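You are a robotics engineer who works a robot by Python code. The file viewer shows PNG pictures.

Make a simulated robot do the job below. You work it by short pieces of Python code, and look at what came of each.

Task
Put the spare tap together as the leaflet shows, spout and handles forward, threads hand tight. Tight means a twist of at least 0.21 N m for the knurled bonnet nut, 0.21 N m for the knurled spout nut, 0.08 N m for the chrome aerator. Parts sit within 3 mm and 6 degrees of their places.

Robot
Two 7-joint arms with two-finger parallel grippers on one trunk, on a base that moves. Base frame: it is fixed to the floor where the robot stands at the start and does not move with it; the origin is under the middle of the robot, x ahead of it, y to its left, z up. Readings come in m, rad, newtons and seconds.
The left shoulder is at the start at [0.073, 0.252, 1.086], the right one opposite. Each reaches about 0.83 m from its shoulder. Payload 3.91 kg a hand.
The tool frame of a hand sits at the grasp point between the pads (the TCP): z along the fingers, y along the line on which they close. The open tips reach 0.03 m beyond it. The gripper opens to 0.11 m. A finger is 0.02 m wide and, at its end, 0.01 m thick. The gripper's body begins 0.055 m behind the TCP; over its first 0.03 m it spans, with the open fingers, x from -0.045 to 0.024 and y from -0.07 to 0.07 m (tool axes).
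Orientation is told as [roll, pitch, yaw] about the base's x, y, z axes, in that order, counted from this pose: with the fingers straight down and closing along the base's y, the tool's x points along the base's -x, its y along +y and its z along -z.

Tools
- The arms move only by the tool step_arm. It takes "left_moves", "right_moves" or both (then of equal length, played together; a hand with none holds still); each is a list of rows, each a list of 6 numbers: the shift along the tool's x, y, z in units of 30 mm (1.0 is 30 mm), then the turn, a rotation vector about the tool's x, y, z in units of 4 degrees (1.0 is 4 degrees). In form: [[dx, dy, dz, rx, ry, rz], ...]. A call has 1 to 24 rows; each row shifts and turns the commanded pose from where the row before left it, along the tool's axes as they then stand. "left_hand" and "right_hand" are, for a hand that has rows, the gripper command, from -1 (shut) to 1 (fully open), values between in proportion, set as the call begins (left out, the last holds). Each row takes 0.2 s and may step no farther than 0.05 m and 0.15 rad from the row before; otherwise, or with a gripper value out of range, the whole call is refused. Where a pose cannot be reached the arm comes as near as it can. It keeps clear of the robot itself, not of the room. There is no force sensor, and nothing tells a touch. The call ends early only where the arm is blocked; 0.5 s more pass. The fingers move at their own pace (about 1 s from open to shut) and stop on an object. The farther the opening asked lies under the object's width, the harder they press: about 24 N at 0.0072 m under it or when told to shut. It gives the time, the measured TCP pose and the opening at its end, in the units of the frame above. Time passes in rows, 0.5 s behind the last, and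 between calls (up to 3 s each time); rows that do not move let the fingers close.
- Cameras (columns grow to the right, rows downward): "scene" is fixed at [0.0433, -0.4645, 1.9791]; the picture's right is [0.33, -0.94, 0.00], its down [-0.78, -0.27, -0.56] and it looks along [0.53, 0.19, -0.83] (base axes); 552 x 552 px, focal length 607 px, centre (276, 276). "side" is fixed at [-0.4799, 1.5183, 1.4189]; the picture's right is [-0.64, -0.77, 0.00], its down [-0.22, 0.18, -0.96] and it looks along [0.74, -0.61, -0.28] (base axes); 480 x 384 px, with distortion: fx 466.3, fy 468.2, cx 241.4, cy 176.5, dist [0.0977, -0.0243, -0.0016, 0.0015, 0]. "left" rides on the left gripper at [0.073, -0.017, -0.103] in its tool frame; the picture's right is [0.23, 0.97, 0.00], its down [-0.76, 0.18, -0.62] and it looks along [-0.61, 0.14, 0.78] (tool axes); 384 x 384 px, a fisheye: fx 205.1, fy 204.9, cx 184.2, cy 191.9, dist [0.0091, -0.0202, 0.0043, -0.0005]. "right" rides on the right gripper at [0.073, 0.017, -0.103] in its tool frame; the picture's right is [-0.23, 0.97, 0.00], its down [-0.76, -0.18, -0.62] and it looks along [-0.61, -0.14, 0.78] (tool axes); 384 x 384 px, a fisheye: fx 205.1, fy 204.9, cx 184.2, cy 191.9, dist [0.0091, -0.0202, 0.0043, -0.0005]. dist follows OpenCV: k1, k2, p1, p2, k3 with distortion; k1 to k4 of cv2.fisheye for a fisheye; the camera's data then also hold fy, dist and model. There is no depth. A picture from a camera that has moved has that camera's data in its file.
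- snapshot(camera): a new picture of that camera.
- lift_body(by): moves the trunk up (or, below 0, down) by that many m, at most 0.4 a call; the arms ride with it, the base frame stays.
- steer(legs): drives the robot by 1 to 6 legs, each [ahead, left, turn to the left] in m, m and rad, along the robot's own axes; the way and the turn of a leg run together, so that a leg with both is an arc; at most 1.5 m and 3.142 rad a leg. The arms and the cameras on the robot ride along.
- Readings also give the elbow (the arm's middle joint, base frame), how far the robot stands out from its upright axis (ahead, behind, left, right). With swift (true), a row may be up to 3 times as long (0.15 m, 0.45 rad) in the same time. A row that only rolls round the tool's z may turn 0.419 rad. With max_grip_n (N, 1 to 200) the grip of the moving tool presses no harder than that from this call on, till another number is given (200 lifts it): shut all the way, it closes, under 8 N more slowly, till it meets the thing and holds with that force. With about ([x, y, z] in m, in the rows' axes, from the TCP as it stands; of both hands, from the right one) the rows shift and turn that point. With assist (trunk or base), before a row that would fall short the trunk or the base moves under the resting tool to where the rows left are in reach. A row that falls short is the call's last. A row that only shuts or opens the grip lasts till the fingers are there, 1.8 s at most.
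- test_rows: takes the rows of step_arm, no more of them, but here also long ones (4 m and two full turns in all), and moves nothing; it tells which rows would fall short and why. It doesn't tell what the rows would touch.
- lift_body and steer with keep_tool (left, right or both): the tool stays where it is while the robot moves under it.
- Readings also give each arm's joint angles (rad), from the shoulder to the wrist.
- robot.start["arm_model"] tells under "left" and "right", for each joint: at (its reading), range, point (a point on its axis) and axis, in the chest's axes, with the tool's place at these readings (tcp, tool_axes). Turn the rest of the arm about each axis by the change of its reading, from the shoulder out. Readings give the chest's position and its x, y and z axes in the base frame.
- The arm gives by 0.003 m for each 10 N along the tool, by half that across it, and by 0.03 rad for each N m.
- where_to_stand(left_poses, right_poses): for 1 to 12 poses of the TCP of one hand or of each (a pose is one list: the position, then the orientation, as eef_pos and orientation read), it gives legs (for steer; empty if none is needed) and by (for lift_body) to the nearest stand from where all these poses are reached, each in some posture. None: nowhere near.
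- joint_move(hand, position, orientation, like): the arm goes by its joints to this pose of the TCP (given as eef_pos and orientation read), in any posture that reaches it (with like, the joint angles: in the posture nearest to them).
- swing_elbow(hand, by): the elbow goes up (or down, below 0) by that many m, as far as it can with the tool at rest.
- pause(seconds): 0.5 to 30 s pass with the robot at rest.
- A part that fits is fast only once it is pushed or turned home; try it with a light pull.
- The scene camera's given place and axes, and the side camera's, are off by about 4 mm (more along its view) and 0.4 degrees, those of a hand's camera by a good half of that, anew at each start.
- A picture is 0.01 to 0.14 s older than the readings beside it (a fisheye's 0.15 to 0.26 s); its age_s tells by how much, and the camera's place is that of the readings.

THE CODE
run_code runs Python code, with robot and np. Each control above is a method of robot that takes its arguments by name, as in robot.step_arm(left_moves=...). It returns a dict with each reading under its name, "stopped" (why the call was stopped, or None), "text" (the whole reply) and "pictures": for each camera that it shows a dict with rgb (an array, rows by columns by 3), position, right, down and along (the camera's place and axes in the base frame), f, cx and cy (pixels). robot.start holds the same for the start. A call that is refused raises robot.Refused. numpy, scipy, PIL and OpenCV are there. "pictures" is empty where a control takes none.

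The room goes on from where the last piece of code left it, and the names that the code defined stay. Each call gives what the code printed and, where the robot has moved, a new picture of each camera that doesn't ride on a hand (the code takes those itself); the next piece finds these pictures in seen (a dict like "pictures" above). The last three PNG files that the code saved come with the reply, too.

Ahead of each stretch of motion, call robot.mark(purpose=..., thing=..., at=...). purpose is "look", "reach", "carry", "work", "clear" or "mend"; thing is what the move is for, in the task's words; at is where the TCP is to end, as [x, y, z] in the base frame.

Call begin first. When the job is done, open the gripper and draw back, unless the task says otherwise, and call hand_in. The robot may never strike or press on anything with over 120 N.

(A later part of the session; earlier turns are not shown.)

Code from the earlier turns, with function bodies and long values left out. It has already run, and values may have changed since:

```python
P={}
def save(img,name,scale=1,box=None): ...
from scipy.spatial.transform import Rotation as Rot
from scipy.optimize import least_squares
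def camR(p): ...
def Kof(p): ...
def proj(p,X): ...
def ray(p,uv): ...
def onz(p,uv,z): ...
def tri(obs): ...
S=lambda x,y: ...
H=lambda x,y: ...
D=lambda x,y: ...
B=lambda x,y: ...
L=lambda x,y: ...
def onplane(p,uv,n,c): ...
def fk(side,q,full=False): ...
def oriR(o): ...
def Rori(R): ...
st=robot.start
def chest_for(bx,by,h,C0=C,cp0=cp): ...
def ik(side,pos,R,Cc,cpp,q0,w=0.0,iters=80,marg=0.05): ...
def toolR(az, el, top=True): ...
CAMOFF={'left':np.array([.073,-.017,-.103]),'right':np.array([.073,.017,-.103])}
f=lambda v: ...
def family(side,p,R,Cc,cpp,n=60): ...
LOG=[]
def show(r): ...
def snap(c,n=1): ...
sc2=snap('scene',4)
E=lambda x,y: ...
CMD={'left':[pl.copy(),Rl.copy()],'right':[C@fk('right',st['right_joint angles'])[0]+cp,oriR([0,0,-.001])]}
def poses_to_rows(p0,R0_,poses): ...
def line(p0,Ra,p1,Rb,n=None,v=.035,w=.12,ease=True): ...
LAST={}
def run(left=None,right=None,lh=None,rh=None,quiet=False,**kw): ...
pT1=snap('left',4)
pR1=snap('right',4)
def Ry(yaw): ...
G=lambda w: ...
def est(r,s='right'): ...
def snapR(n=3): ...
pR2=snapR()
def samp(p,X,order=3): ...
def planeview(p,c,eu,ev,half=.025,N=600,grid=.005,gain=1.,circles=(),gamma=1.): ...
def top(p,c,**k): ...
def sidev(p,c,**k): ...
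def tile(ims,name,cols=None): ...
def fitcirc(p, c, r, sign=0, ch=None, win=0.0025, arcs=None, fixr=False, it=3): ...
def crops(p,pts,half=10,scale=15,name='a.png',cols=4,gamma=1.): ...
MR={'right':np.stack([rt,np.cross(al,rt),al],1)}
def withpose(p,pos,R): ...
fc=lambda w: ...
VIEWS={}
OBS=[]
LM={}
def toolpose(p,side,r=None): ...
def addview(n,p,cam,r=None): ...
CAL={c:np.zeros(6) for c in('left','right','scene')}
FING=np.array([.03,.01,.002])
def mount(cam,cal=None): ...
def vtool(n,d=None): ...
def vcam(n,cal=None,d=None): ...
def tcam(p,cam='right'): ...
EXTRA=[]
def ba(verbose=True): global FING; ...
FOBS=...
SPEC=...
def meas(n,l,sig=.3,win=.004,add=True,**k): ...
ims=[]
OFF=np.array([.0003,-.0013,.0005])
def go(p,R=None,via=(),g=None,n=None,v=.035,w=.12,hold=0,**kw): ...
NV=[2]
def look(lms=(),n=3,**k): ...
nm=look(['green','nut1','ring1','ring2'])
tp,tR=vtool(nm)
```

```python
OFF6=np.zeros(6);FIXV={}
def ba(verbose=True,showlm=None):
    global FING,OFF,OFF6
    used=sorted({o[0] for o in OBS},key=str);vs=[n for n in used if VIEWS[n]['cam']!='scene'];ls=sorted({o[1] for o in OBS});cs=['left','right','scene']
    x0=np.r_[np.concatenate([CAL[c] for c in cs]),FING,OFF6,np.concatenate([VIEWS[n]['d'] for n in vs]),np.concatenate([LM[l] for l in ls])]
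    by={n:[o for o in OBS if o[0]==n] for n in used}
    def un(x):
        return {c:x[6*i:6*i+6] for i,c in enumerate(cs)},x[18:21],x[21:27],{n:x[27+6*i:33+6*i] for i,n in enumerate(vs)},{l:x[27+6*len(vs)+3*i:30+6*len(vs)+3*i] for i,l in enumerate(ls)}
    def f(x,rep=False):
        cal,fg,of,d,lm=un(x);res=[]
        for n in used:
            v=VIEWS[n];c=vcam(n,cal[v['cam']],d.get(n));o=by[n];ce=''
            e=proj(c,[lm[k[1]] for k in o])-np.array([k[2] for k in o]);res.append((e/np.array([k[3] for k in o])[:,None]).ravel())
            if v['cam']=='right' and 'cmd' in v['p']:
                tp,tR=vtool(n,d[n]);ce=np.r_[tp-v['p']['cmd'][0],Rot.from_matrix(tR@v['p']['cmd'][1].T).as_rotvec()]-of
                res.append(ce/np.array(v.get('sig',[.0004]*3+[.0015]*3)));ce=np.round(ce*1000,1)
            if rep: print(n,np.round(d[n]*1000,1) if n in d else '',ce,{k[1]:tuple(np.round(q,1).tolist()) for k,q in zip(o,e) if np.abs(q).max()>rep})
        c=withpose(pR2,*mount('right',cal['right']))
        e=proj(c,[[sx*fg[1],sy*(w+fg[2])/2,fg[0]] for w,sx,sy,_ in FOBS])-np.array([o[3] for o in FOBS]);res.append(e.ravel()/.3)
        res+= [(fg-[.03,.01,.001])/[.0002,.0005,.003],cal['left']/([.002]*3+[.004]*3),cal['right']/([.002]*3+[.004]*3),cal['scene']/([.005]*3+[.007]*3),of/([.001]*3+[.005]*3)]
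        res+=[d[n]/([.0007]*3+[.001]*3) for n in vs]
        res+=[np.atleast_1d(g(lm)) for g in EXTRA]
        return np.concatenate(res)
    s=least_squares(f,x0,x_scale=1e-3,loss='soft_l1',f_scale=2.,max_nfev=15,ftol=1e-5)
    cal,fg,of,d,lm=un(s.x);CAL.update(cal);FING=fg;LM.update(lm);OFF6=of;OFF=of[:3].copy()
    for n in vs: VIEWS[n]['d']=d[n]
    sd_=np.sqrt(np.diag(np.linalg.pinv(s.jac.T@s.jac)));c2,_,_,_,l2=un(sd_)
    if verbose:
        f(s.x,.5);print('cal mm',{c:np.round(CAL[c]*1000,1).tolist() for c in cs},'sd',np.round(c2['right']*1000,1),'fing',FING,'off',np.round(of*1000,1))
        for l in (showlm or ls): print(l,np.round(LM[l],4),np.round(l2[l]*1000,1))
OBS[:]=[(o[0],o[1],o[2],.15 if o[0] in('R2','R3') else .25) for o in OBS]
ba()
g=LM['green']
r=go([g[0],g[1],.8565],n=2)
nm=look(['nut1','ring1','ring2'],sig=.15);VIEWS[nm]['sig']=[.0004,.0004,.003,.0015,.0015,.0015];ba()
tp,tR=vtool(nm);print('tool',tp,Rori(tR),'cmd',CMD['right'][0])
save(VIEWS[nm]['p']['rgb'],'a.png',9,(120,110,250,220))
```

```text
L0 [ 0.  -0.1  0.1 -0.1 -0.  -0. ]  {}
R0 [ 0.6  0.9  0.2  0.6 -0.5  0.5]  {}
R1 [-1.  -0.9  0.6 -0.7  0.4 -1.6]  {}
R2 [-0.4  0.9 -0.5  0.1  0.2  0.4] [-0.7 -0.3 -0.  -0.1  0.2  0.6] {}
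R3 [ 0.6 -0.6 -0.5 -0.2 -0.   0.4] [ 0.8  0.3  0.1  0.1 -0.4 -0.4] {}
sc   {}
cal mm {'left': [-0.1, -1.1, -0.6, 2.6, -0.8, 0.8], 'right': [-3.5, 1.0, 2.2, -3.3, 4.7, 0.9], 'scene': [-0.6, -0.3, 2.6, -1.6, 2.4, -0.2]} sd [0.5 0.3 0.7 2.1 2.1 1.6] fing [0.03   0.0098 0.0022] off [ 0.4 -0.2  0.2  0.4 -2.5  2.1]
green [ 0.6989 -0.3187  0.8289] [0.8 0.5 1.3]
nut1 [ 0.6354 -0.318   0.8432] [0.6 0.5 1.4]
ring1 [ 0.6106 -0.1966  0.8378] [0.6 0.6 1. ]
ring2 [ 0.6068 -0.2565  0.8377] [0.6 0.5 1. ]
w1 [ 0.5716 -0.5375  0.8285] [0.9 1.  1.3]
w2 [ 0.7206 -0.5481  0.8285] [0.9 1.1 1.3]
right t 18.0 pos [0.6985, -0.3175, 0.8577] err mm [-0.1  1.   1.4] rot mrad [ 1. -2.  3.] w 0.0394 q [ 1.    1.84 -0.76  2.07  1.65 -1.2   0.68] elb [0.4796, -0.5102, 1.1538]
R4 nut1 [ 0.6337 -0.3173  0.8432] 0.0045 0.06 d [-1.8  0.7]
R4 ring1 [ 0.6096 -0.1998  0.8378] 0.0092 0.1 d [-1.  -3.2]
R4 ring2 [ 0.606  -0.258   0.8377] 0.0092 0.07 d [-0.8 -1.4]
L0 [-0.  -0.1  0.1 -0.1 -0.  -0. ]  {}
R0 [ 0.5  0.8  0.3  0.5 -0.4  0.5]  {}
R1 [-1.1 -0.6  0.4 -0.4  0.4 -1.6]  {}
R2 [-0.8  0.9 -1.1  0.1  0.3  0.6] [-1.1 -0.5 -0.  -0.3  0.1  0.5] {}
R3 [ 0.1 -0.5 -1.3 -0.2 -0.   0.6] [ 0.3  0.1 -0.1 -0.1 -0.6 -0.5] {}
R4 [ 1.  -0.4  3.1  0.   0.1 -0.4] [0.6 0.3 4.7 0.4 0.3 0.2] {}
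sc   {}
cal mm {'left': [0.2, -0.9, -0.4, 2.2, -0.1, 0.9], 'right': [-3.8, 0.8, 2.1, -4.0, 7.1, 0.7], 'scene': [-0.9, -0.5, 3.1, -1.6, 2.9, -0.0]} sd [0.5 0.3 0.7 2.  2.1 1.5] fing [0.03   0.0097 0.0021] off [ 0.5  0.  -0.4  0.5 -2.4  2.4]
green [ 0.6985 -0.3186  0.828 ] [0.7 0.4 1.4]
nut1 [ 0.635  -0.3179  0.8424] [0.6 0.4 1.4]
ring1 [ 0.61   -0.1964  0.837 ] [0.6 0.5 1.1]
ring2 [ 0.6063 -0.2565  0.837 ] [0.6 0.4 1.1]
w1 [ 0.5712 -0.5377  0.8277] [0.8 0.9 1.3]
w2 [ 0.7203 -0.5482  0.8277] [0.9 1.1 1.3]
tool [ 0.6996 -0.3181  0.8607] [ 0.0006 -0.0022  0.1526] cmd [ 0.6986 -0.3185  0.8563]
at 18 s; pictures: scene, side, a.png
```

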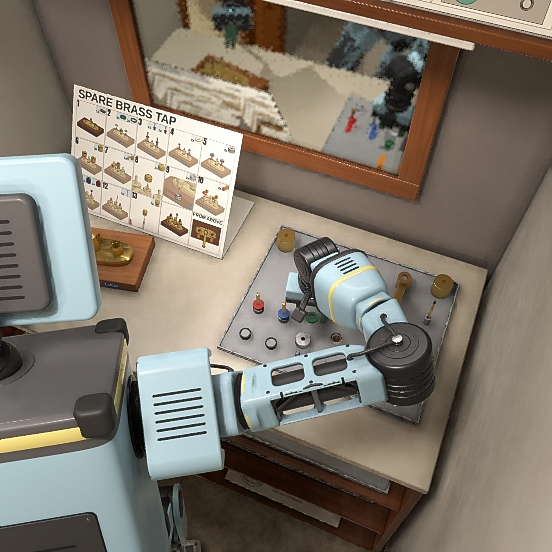

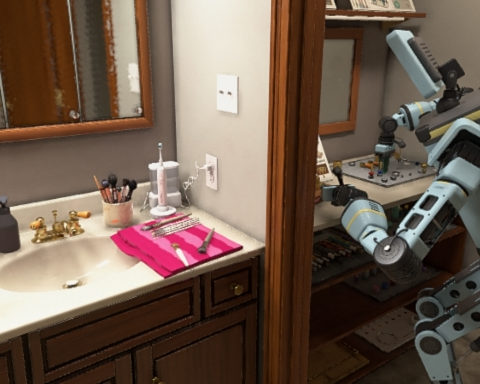

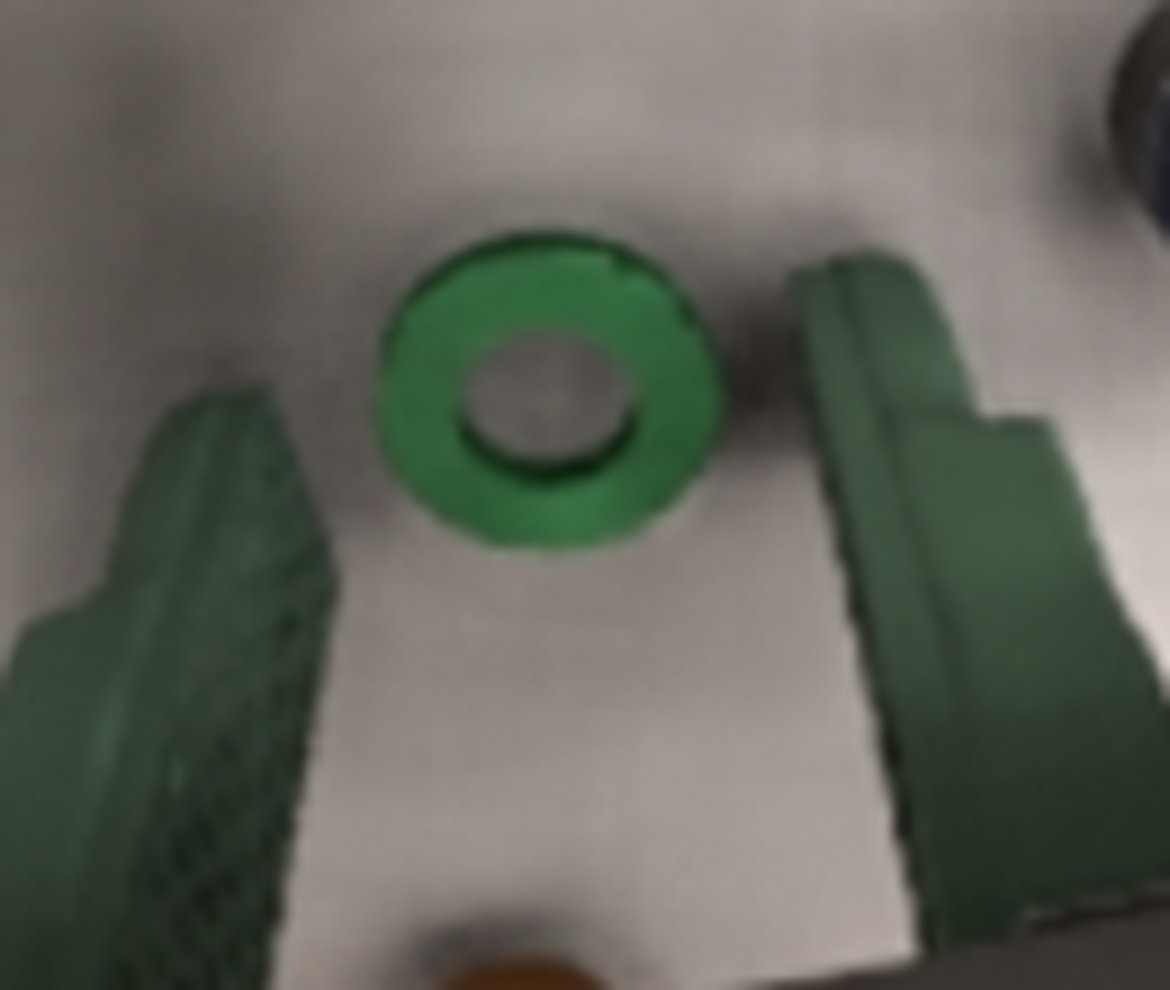

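```python
old=VIEWS['R4']['p']
p=snapR(3);print(p['position'],old['position'],p['age_s'],np.abs(p['rgb'].astype(float)-old['rgb']).mean())
addview('R4b',p,'right',p['r'])
for l in ['nut1','ring1','ring2','green']:
    print(l,meas('R4b',l,add=False),meas('R4',l,add=False))
print(robot.snapshot(camera='right')['text'])
```

```text
[ 0.6238 -0.3125  0.9603] [ 0.6238 -0.3125  0.9603] 0.222 4.5072021484375
nut1 (array([ 0.6338, -0.3174,  0.8424]), np.float64(0.004518529931897865), np.float64(0.05563587763486977)) (array([ 0.6349, -0.3179,  0.8424]), np.float64(0.004640966570429555), np.float64(0.0573433993916482))
ring1 (array([ 0.6095, -0.1989,  0.837 ]), np.float64(0.009317197483140001), np.float64(0.10127379970521269)) (array([ 0.61  , -0.1964,  0.837 ]), np.float64(0.00954027591771684), np.float64(0.10894045271110403))
ring2 (array([ 0.6059, -0.2575,  0.837 ]), np.float64(0.009256542790824182), np.float64(0.07892226081011428)) (array([ 0.6063, -0.2565,  0.837 ]), np.float64(0.009495068054738943), np.float64(0.0760649990677439))
green (array([ 0.6956, -0.318 ,  0.828 ]), np.float64(0.014319993466536693), np.float64(0.14069020654176784)) (array([ 0.6982, -0.3185,  0.828 ]), np.float64(0.014637938422849169), np.float64(0.14089045936956704))
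taken
at 18 s; pictures: none, as the robot has not moved
```

```python
print('blue tip',tri([(vcam('R2'),(762/3,354/3)),(vcam('R3'),(872/3,467/3)),(vcam('R1'),(258/2.5,366/2.5))]))
print('red tip',tri([(vcam('R2'),(954/3,376/3)),(vcam('R3'),(1095/3,487/3)),(vcam('R1'),(339/2.5,385/2.5))]))
VIEWS['R4b']['d']=VIEWS['R4']['d'].copy()
for l in ['nut1','ring1','ring2','green']:
    print(l,meas('R4b',l,add=False)[0],meas('R4',l,add=False)[0])
save(p['rgb'],'a.png',3)
s3=snap('side',4);save(s3['rgb'],'b.png',12,(350,130,420,195))
l3=snap('left',4);save(l3['rgb'],'c.png',10,(290,80,384,190))
```

```text
blue tip (array([ 0.6759, -0.2609,  0.8905]), array([ 0.1, -0. , -0. , -0. , -0.1,  0. ]))
red tip (array([ 0.6801, -0.2005,  0.8901]), array([ 0.1,  0.1, -0.1, -0.4, -0.3,  0.9]))
nut1 [ 0.6349 -0.3179  0.8424] [ 0.6349 -0.3179  0.8424]
ring1 [ 0.61   -0.1964  0.837 ] [ 0.61   -0.1964  0.837 ]
ring2 [ 0.6063 -0.2565  0.837 ] [ 0.6063 -0.2565  0.837 ]
green [ 0.6982 -0.3185  0.828 ] [ 0.6982 -0.3185  0.828 ]
at 18 s; pictures: a.png, b.png, c.png
```

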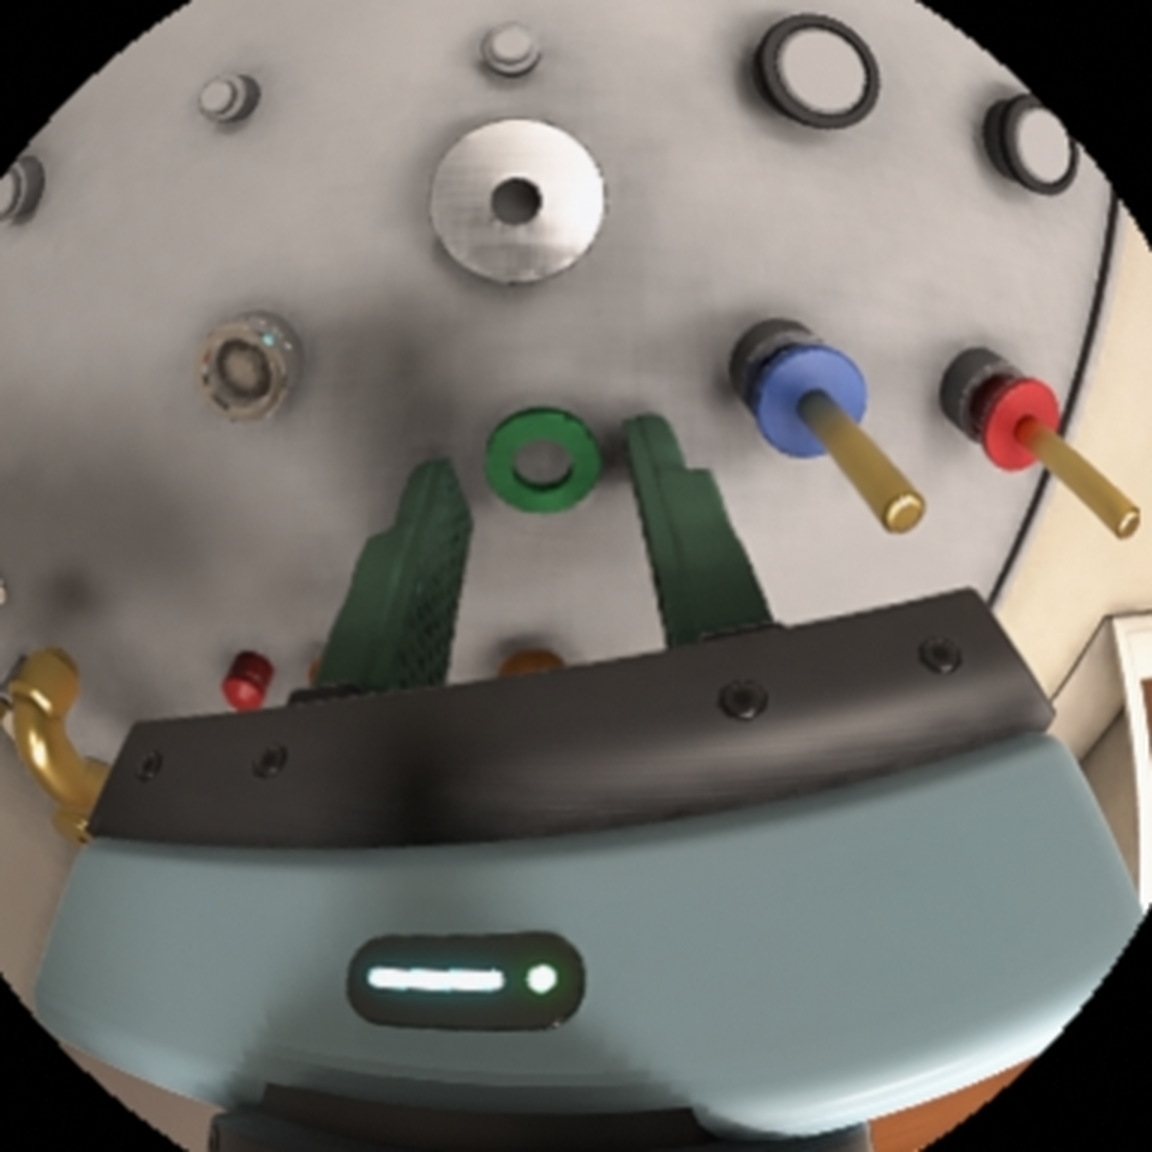

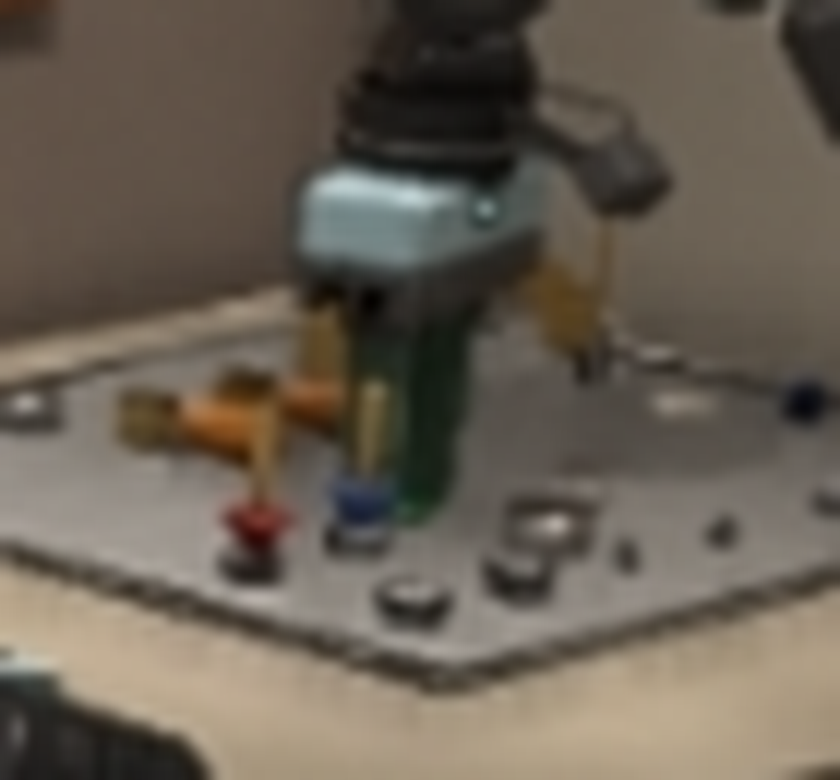

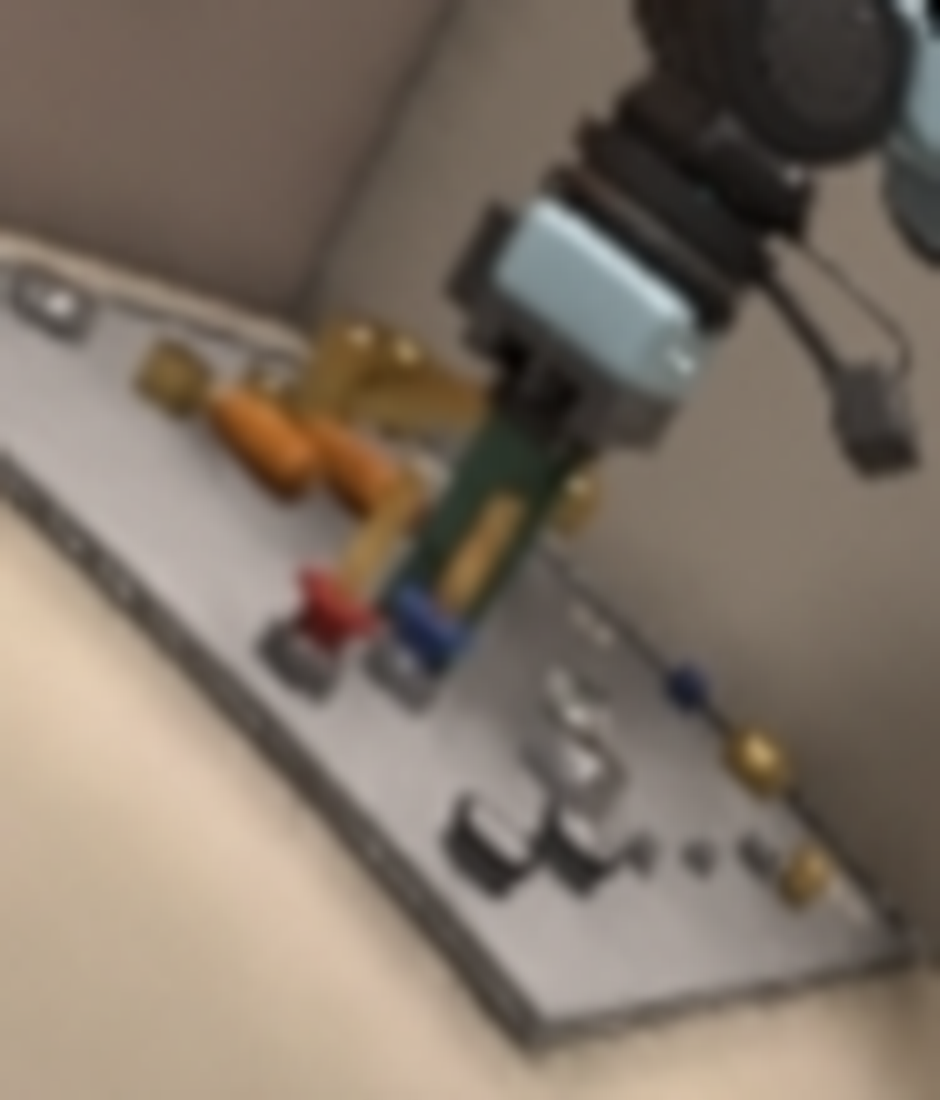

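```python
print([ (q['id'],q['age_s']) for q in LOG if q['cam']=='right'])
for i in range(4):
    p=snapR(1);addview('tmp',p,'right',p['r']);VIEWS['tmp']['d']=VIEWS['R4']['d'].copy();print(p['age_s'],meas('tmp','ring1',add=False)[0])
r=robot.pause(seconds=.5);LAST.update(r);print(r['t'],r['right_eef_pos'],r['right_orientation'],r['right_joint angles'])
p=snapR(3);addview('tmp',p,'right',p['r']);VIEWS['tmp']['tp'],VIEWS['tmp']['tR']=vtool('R4');print(p['position'],meas('tmp','ring1',add=False)[0],meas('tmp','green',add=False)[0])
```

```text
[(4, 0.219), (5, 0.213), (6, 0.208), (7, 0.222), (8, 0.222)]
0.222 [ 0.61   -0.1964  0.837 ]
0.222 [ 0.61   -0.1964  0.837 ]
0.222 [ 0.61   -0.1964  0.837 ]
0.222 [ 0.61   -0.1964  0.837 ]
18.5 [0.6983, -0.3177, 0.8577] [0.001, -0.002, 0.153] [0.998, 1.84, -0.763, 2.073, 1.649, -1.204, 0.675]
[ 0.6236 -0.3126  0.9603] [ 0.6119 -0.1934  0.837 ] [ 0.7024 -0.3189  0.828 ]
at 19 s; pictures: scene, side
```

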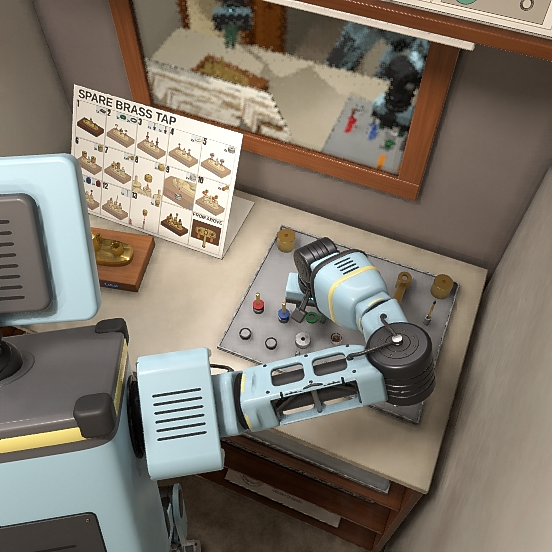

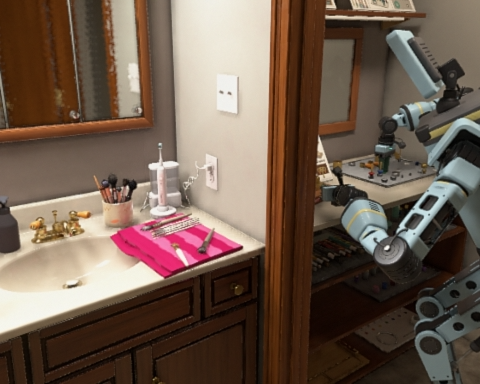

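```python
import inspect
def ba(verbose=True,showlm=None,rep=.5):
    global FING,OFF,OFF6
    used=sorted({o[0] for o in OBS},key=str);vs=[n for n in used if VIEWS[n]['cam']!='scene'];ls=sorted({o[1] for o in OBS});cs=['left','right','scene']
    x0=np.r_[np.concatenate([CAL[c] for c in cs]),FING,OFF6,np.concatenate([VIEWS[n]['d'] for n in vs]),np.concatenate([LM[l] for l in ls])]
    by={n:[o for o in OBS if o[0]==n] for n in used}
    def un(x):
        return {c:x[6*i:6*i+6] for i,c in enumerate(cs)},x[18:21],x[21:27],{n:x[27+6*i:33+6*i] for i,n in enumerate(vs)},{l:x[27+6*len(vs)+3*i:30+6*len(vs)+3*i] for i,l in enumerate(ls)}
    def f(x,rep=False):
        cal,fg,of,d,lm=un(x);res=[]
        for n in used:
            v=VIEWS[n];c=vcam(n,cal[v['cam']],d.get(n));o=by[n];ce=''
            e=proj(c,[lm[k[1]] for k in o])-np.array([k[2] for k in o]);res.append((e/np.array([k[3] for k in o])[:,None]).ravel())
            if v['cam']=='right' and 'cmd' in v['p'] and 'loose' not in v:
                tp,tR=vtool(n,d[n]);ce=np.r_[tp-v['p']['cmd'][0],Rot.from_matrix(tR@v['p']['cmd'][1].T).as_rotvec()]-of
                res.append(ce/np.array(v.get('sig',[.0006]*3+[.002]*3)));ce=np.round(ce*1000,1)
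            if rep: print(n,np.round(d[n]*1000,1) if n in d else '',ce,{k[1]:tuple(np.round(q,1).tolist()) for k,q in zip(o,e) if np.abs(q).max()>rep})
        c=withpose(pR2,*mount('right',cal['right']))
        e=proj(c,[[sx*fg[1],sy*(w+fg[2])/2,fg[0]] for w,sx,sy,_ in FOBS])-np.array([o[3] for o in FOBS]);res.append(e.ravel()/.3)
        res+= [(fg-[.03,.01,.001])/[.0002,.0005,.003],cal['left']/([.002]*3+[.004]*3),cal['right']/([.002]*3+[.004]*3),cal['scene']/([.005]*3+[.007]*3),of/([.001]*3+[.005]*3)]
        res+=[d[n]/VIEWS[n].get('loose',np.array([.0005]*3+[.001]*3)) for n in vs]
        res+=[np.atleast_1d(g(lm)) for g in EXTRA]
        return np.concatenate(res)
    s=least_squares(f,x0,x_scale=1e-3,loss='soft_l1',f_scale=2.,max_nfev=15,ftol=1e-5)
    cal,fg,of,d,lm=un(s.x);CAL.update(cal);FING=fg;LM.update(lm);OFF6=of;OFF=of[:3].copy()
    for n in vs: VIEWS[n]['d']=d[n]
    sd_=np.sqrt(np.diag(np.linalg.pinv(s.jac.T@s.jac)));c2,_,_,_,l2=un(sd_)
    if verbose:
        f(s.x,rep);print('cal mm',{c:np.round(CAL[c]*1000,1).tolist() for c in cs},'sd',np.round(c2['right']*1000,1),'fing',FING,'off',np.round(of*1000,1))
        for l in (showlm or ls): print(l,np.round(LM[l],4),np.round(l2[l]*1000,1))
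VIEWS['R2']['loose']=np.array([.003]*3+[.002,.002,.006]);VIEWS['R3']['loose']=np.array([.001,.001,.008,.002,.002,.002]);VIEWS['R4']['loose']=np.array([.001,.001,.008,.002,.002,.002])
addview('R5',p,'right',p['r']);NV[0]=5
for l in ['nut1','ring1','ring2','green']: print(meas('R5',l,sig=.15))
meas('R4','green',sig=.15)
ba();print(vtool('R5')[0],CMD['right'][0])
save(p['rgb'],'a.png',9,(120,110,250,220))
```

```text
(array([ 0.635 , -0.3178,  0.8424]), np.float64(0.0047319487906544834), np.float64(0.030980450865524728))
(array([ 0.6096, -0.1937,  0.837 ]), np.float64(0.009702156084653015), np.float64(0.13480473442990126))
(array([ 0.6057, -0.2551,  0.837 ]), np.float64(0.009735470842220383), np.float64(0.05921907585487716))
(array([ 0.6996, -0.3185,  0.828 ]), np.float64(0.014976269707266471), np.float64(0.09750188479453947))
L0 [ 0.  -0.1  0.  -0.2 -0.  -0. ]  {}
R0 [ 0.4  0.7  0.2  1.  -0.7  0.7]  {}
R1 [-1.  -0.8  0.3 -1.2  0.7 -1.8]  {}
R2 [-1.   1.2 -0.   0.9 -0.   1.5]  {}
R3 [ 0.  -0.2  0.1  0.3  0.4  1. ]  {}
R4 [ 1.  -0.1  4.9 -0.6 -0.4  0. ]  {}
R5 [ 0.1  0.  -0.8 -0.2 -0.1  0.3] [ 0.   0.1  0.1  0.1 -0.3  0.4] {}
sc   {}
cal mm {'left': [-0.1, -1.2, -0.7, 3.1, -0.8, 1.0], 'right': [-3.3, 1.0, 2.2, -3.4, 4.0, 0.9], 'scene': [-0.1, -0.2, 2.0, -1.3, 2.5, 0.0]} sd [0.4 0.3 0.7 1.9 1.9 1.5] fing [0.03   0.0098 0.0022] off [ 0.   0.4  0.3  0.5 -2.1  2.8]
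green [ 0.6983 -0.3183  0.8296] [0.7 0.4 1.3]
nut1 [ 0.6348 -0.3176  0.8442] [0.5 0.4 1.4]
ring1 [ 0.61   -0.1965  0.8389] [0.5 0.5 1. ]
ring2 [ 0.6063 -0.2564  0.8389] [0.5 0.4 1. ]
w1 [ 0.5713 -0.5369  0.8292] [0.8 0.9 1.3]
w2 [ 0.7202 -0.5474  0.8292] [1.  1.  1.3]
[ 0.6986 -0.3179  0.8568] [ 0.6986 -0.3185  0.8563]
at 19 s; pictures: a.png
```

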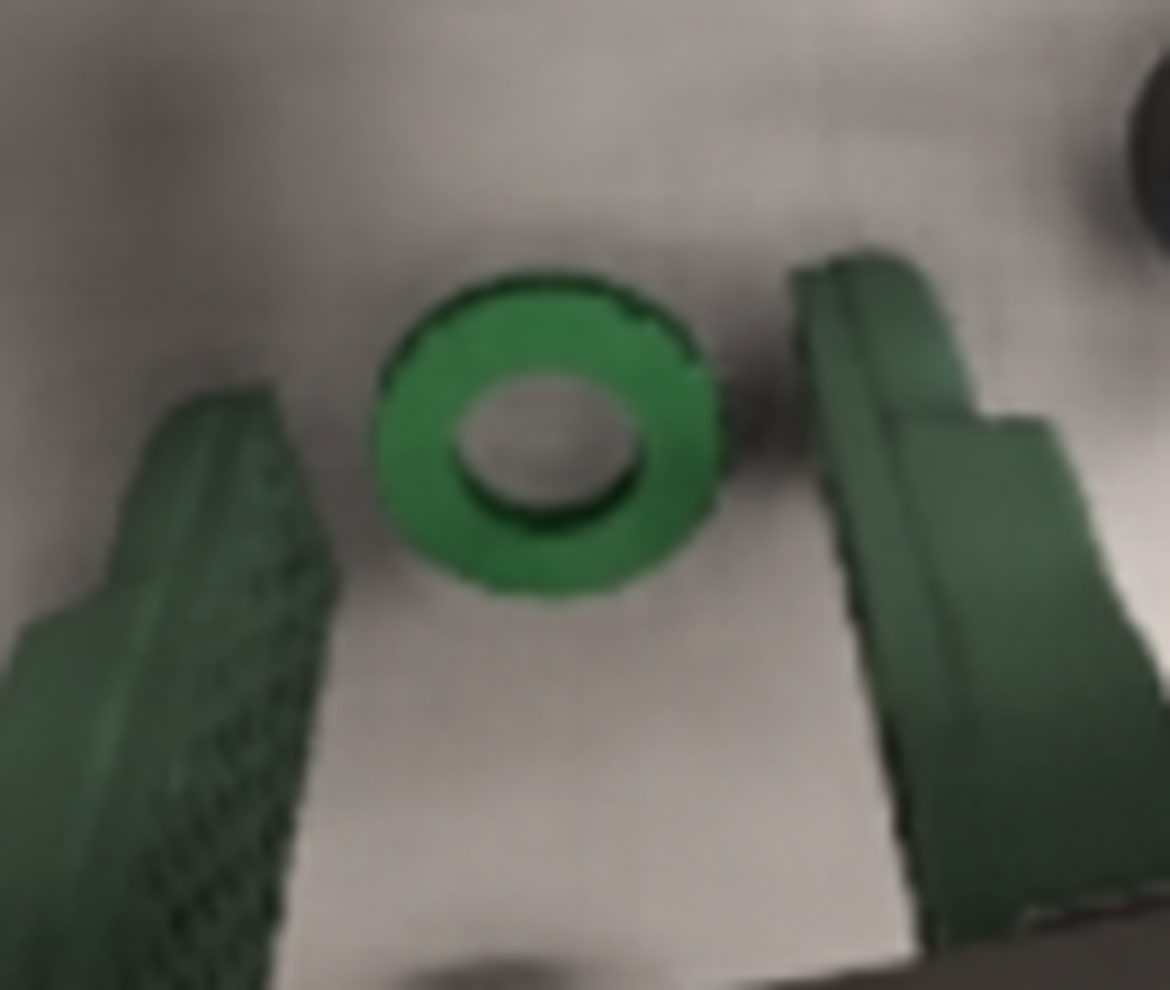

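```python
def grip(g,**kw):
    return run(right=[tuple(CMD['right'])],rh=g,**kw)
r=grip(-1,max_grip_n=14)
nm=look(['nut1','ring1','ring2','green'],sig=.15)
save(VIEWS[nm]['p']['rgb'],'a.png',9,(120,110,250,220))
```

```text
right t 19.5 pos [0.6983, -0.3178, 0.8578] err mm [-0.3  0.7  1.5] rot mrad [ 1. -2.  3.] w 0.0272 q [ 1.    1.84 -0.76  2.07  1.65 -1.2   0.68] elb [0.4796, -0.5102, 1.1538]
R6 nut1 [ 0.6348 -0.3176  0.8442] 0.0047 0.04 d [ 0. -0.]
R6 ring1 [ 0.6098 -0.1956  0.8389] 0.0095 0.12 d [-0.1  1. ]
R6 ring2 [ 0.606  -0.2559  0.8389] 0.0096 0.07 d [-0.2  0.5]
R6 green [ 0.6988 -0.3184  0.8296] 0.0149 0.19 d [ 0.5 -0.1]
at 20 s; pictures: scene, side, a.png
```

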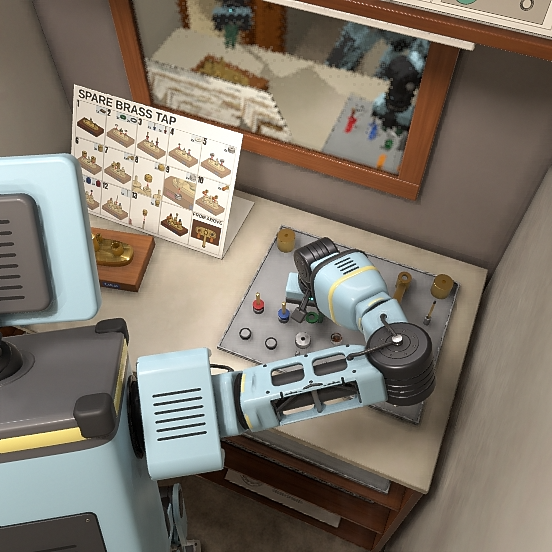

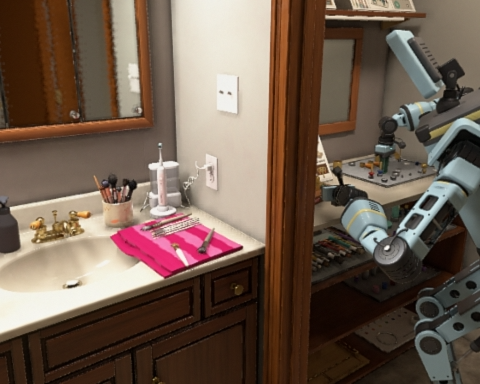

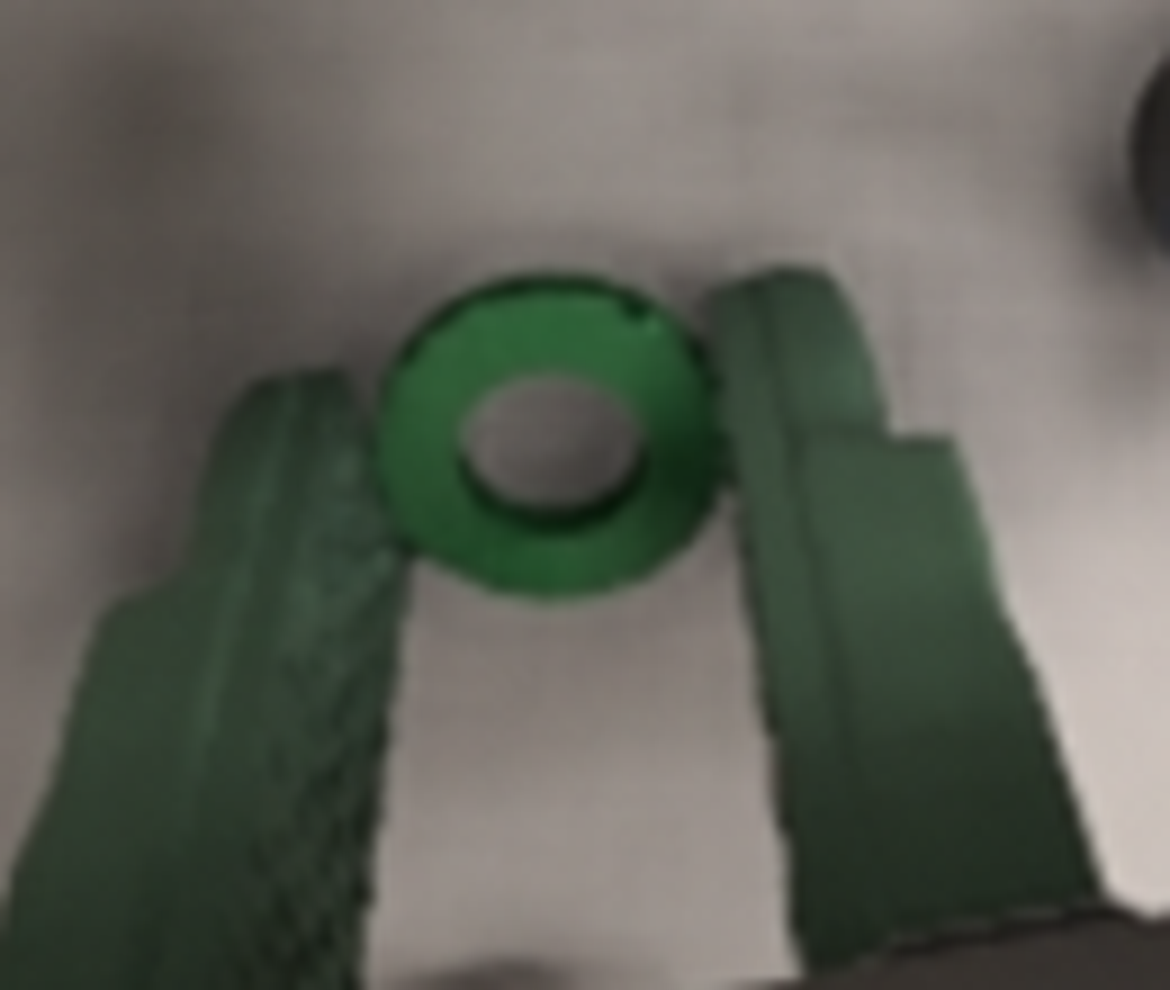

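```python
addview('L1',pT1,'left',dict(left_eef_pos=[0.5631,0.2349,0.8961],left_orientation=[-0.011,1.431,2.698]))
save(pT1['rgb'],'a.png',10,(110,60,230,135))
print('stud top',tri([(vcam('L1'),(456/2.5,184/2.5)),(vcam('sc'),E(503,205))]))
print('post shoulder',tri([(vcam('L1'),(451/2.5,208/2.5)),(vcam('sc'),E(512,240))]))
print('hot',tri([(vcam('L1'),(337/2.5,254/2.5)),(vcam('sc'),E(338,258))]))
print('cold',tri([(vcam('L1'),(524/2.5,248/2.5)),(vcam('sc'),E(718,318))]))
def path(wps,R1=None,v=.045,rad=.03,rspan=(0,1),R0_=None,p0=None,nmin=3,wmax=.14):
    p0=CMD['right'][0] if p0 is None else p0;Ra=CMD['right'][1] if R0_ is None else R0_;R1=Ra if R1 is None else R1
    W=[np.array(p0)]+[np.array(w,float)-OFF for w in wps];Q=[W[0]]
    for i in range(1,len(W)-1):
        a,b,c=W[i-1],W[i],W[i+1];ra=min(rad,.5*np.linalg.norm(b-a));rc=min(rad,.5*np.linalg.norm(c-b))
        s=b+(a-b)/np.linalg.norm(a-b)*ra;e=b+(c-b)/np.linalg.norm(c-b)*rc
        Q+=[(1-t)**2*s+2*t*(1-t)*b+t*t*e for t in np.linspace(0,1,12)]
    Q=np.array(Q+[W[-1]]);sl=np.r_[0,np.cumsum(np.linalg.norm(np.diff(Q,axis=0),axis=1))];Ltot=sl[-1]
    rv=Rot.from_matrix(Ra.T@R1).as_rotvec()
    for n in range(nmin,60):
        a=min(3,n/2);vel=np.minimum(1,np.minimum((np.arange(n)+.8)/a,(n-np.arange(n)-.3)/a));s=np.cumsum(vel)/vel.sum()
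        k=np.clip((s-rspan[0])/(rspan[1]-rspan[0]),0,1)
        if np.diff(np.r_[0,s]).max()*Ltot<=v and np.diff(np.r_[0,k]).max()*np.linalg.norm(rv)<=wmax: break
    return [(np.array([np.interp(x*Ltot,sl,Q[:,j]) for j in range(3)]),Ra@Rot.from_rotvec(rv*kk).as_matrix()) for x,kk in zip(s,k)]
def fly(wps,R1=None,g=None,hold=1,test=True,kw={},**k):
    ps=path(wps,R1,**k);ps+= [ps[-1]]*hold
    if len(ps)>24: raise Exception(f'too many rows {len(ps)}')
    if test:
        t=robot.test_rows(right_moves=poses_to_rows(*CMD['right'],ps))['text']
        if 'every row is in reach' not in t: print(t);raise Exception('reach')
    return run(right=ps,rh=g,**kw)
```

```text
stud top (array([0.6883, 0.194 , 0.9281]), array([ 0.2,  0.4, -0.4, -0.8]))
post shoulder (array([0.6869, 0.1942, 0.9169]), array([ 0.3,  0.5, -0.5, -1.1]))
hot (array([0.6784, 0.2437, 0.8975]), array([ 0.3,  0.3, -0.4, -0.8]))
cold (array([0.6945, 0.146 , 0.8969]), array([ 0.3,  0.6, -0.3, -1.1]))
at 20 s; pictures: a.png
```

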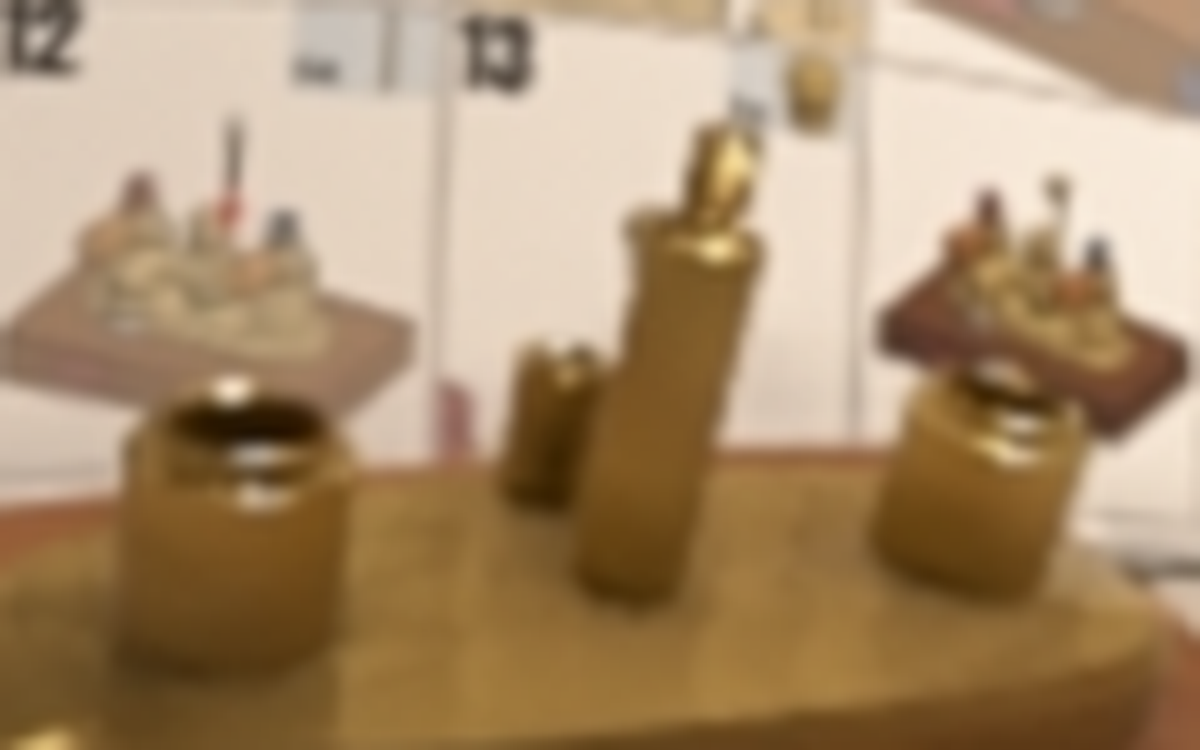

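```python
robot.mark(purpose='carry',thing='green washer',at=[.687,.194,.904])
c=CMD['right'][0]+OFF
r=fly([[c[0],c[1],.965],[.687,.194,.99],[.687,.194,.982]],hold=2,rad=.05)
nm=look();nT1=nm
save(VIEWS[nm]['p']['rgb'],'a.png',3)
pl_=snap('left',3);save(pl_['rgb'],'b.png',7,(100,10,250,135))
```

```text
right t 23.6 pos [0.687, 0.1911, 0.9835] err mm [ 0.  -2.5  1.8] rot mrad [2. 0. 3.] w 0.0271 q [ 2.15  0.25 -1.39  1.29  1.56 -1.77  1.39] elb [0.651, -0.1077, 1.1112]
at 24 s; pictures: scene, side, a.png, b.png
```

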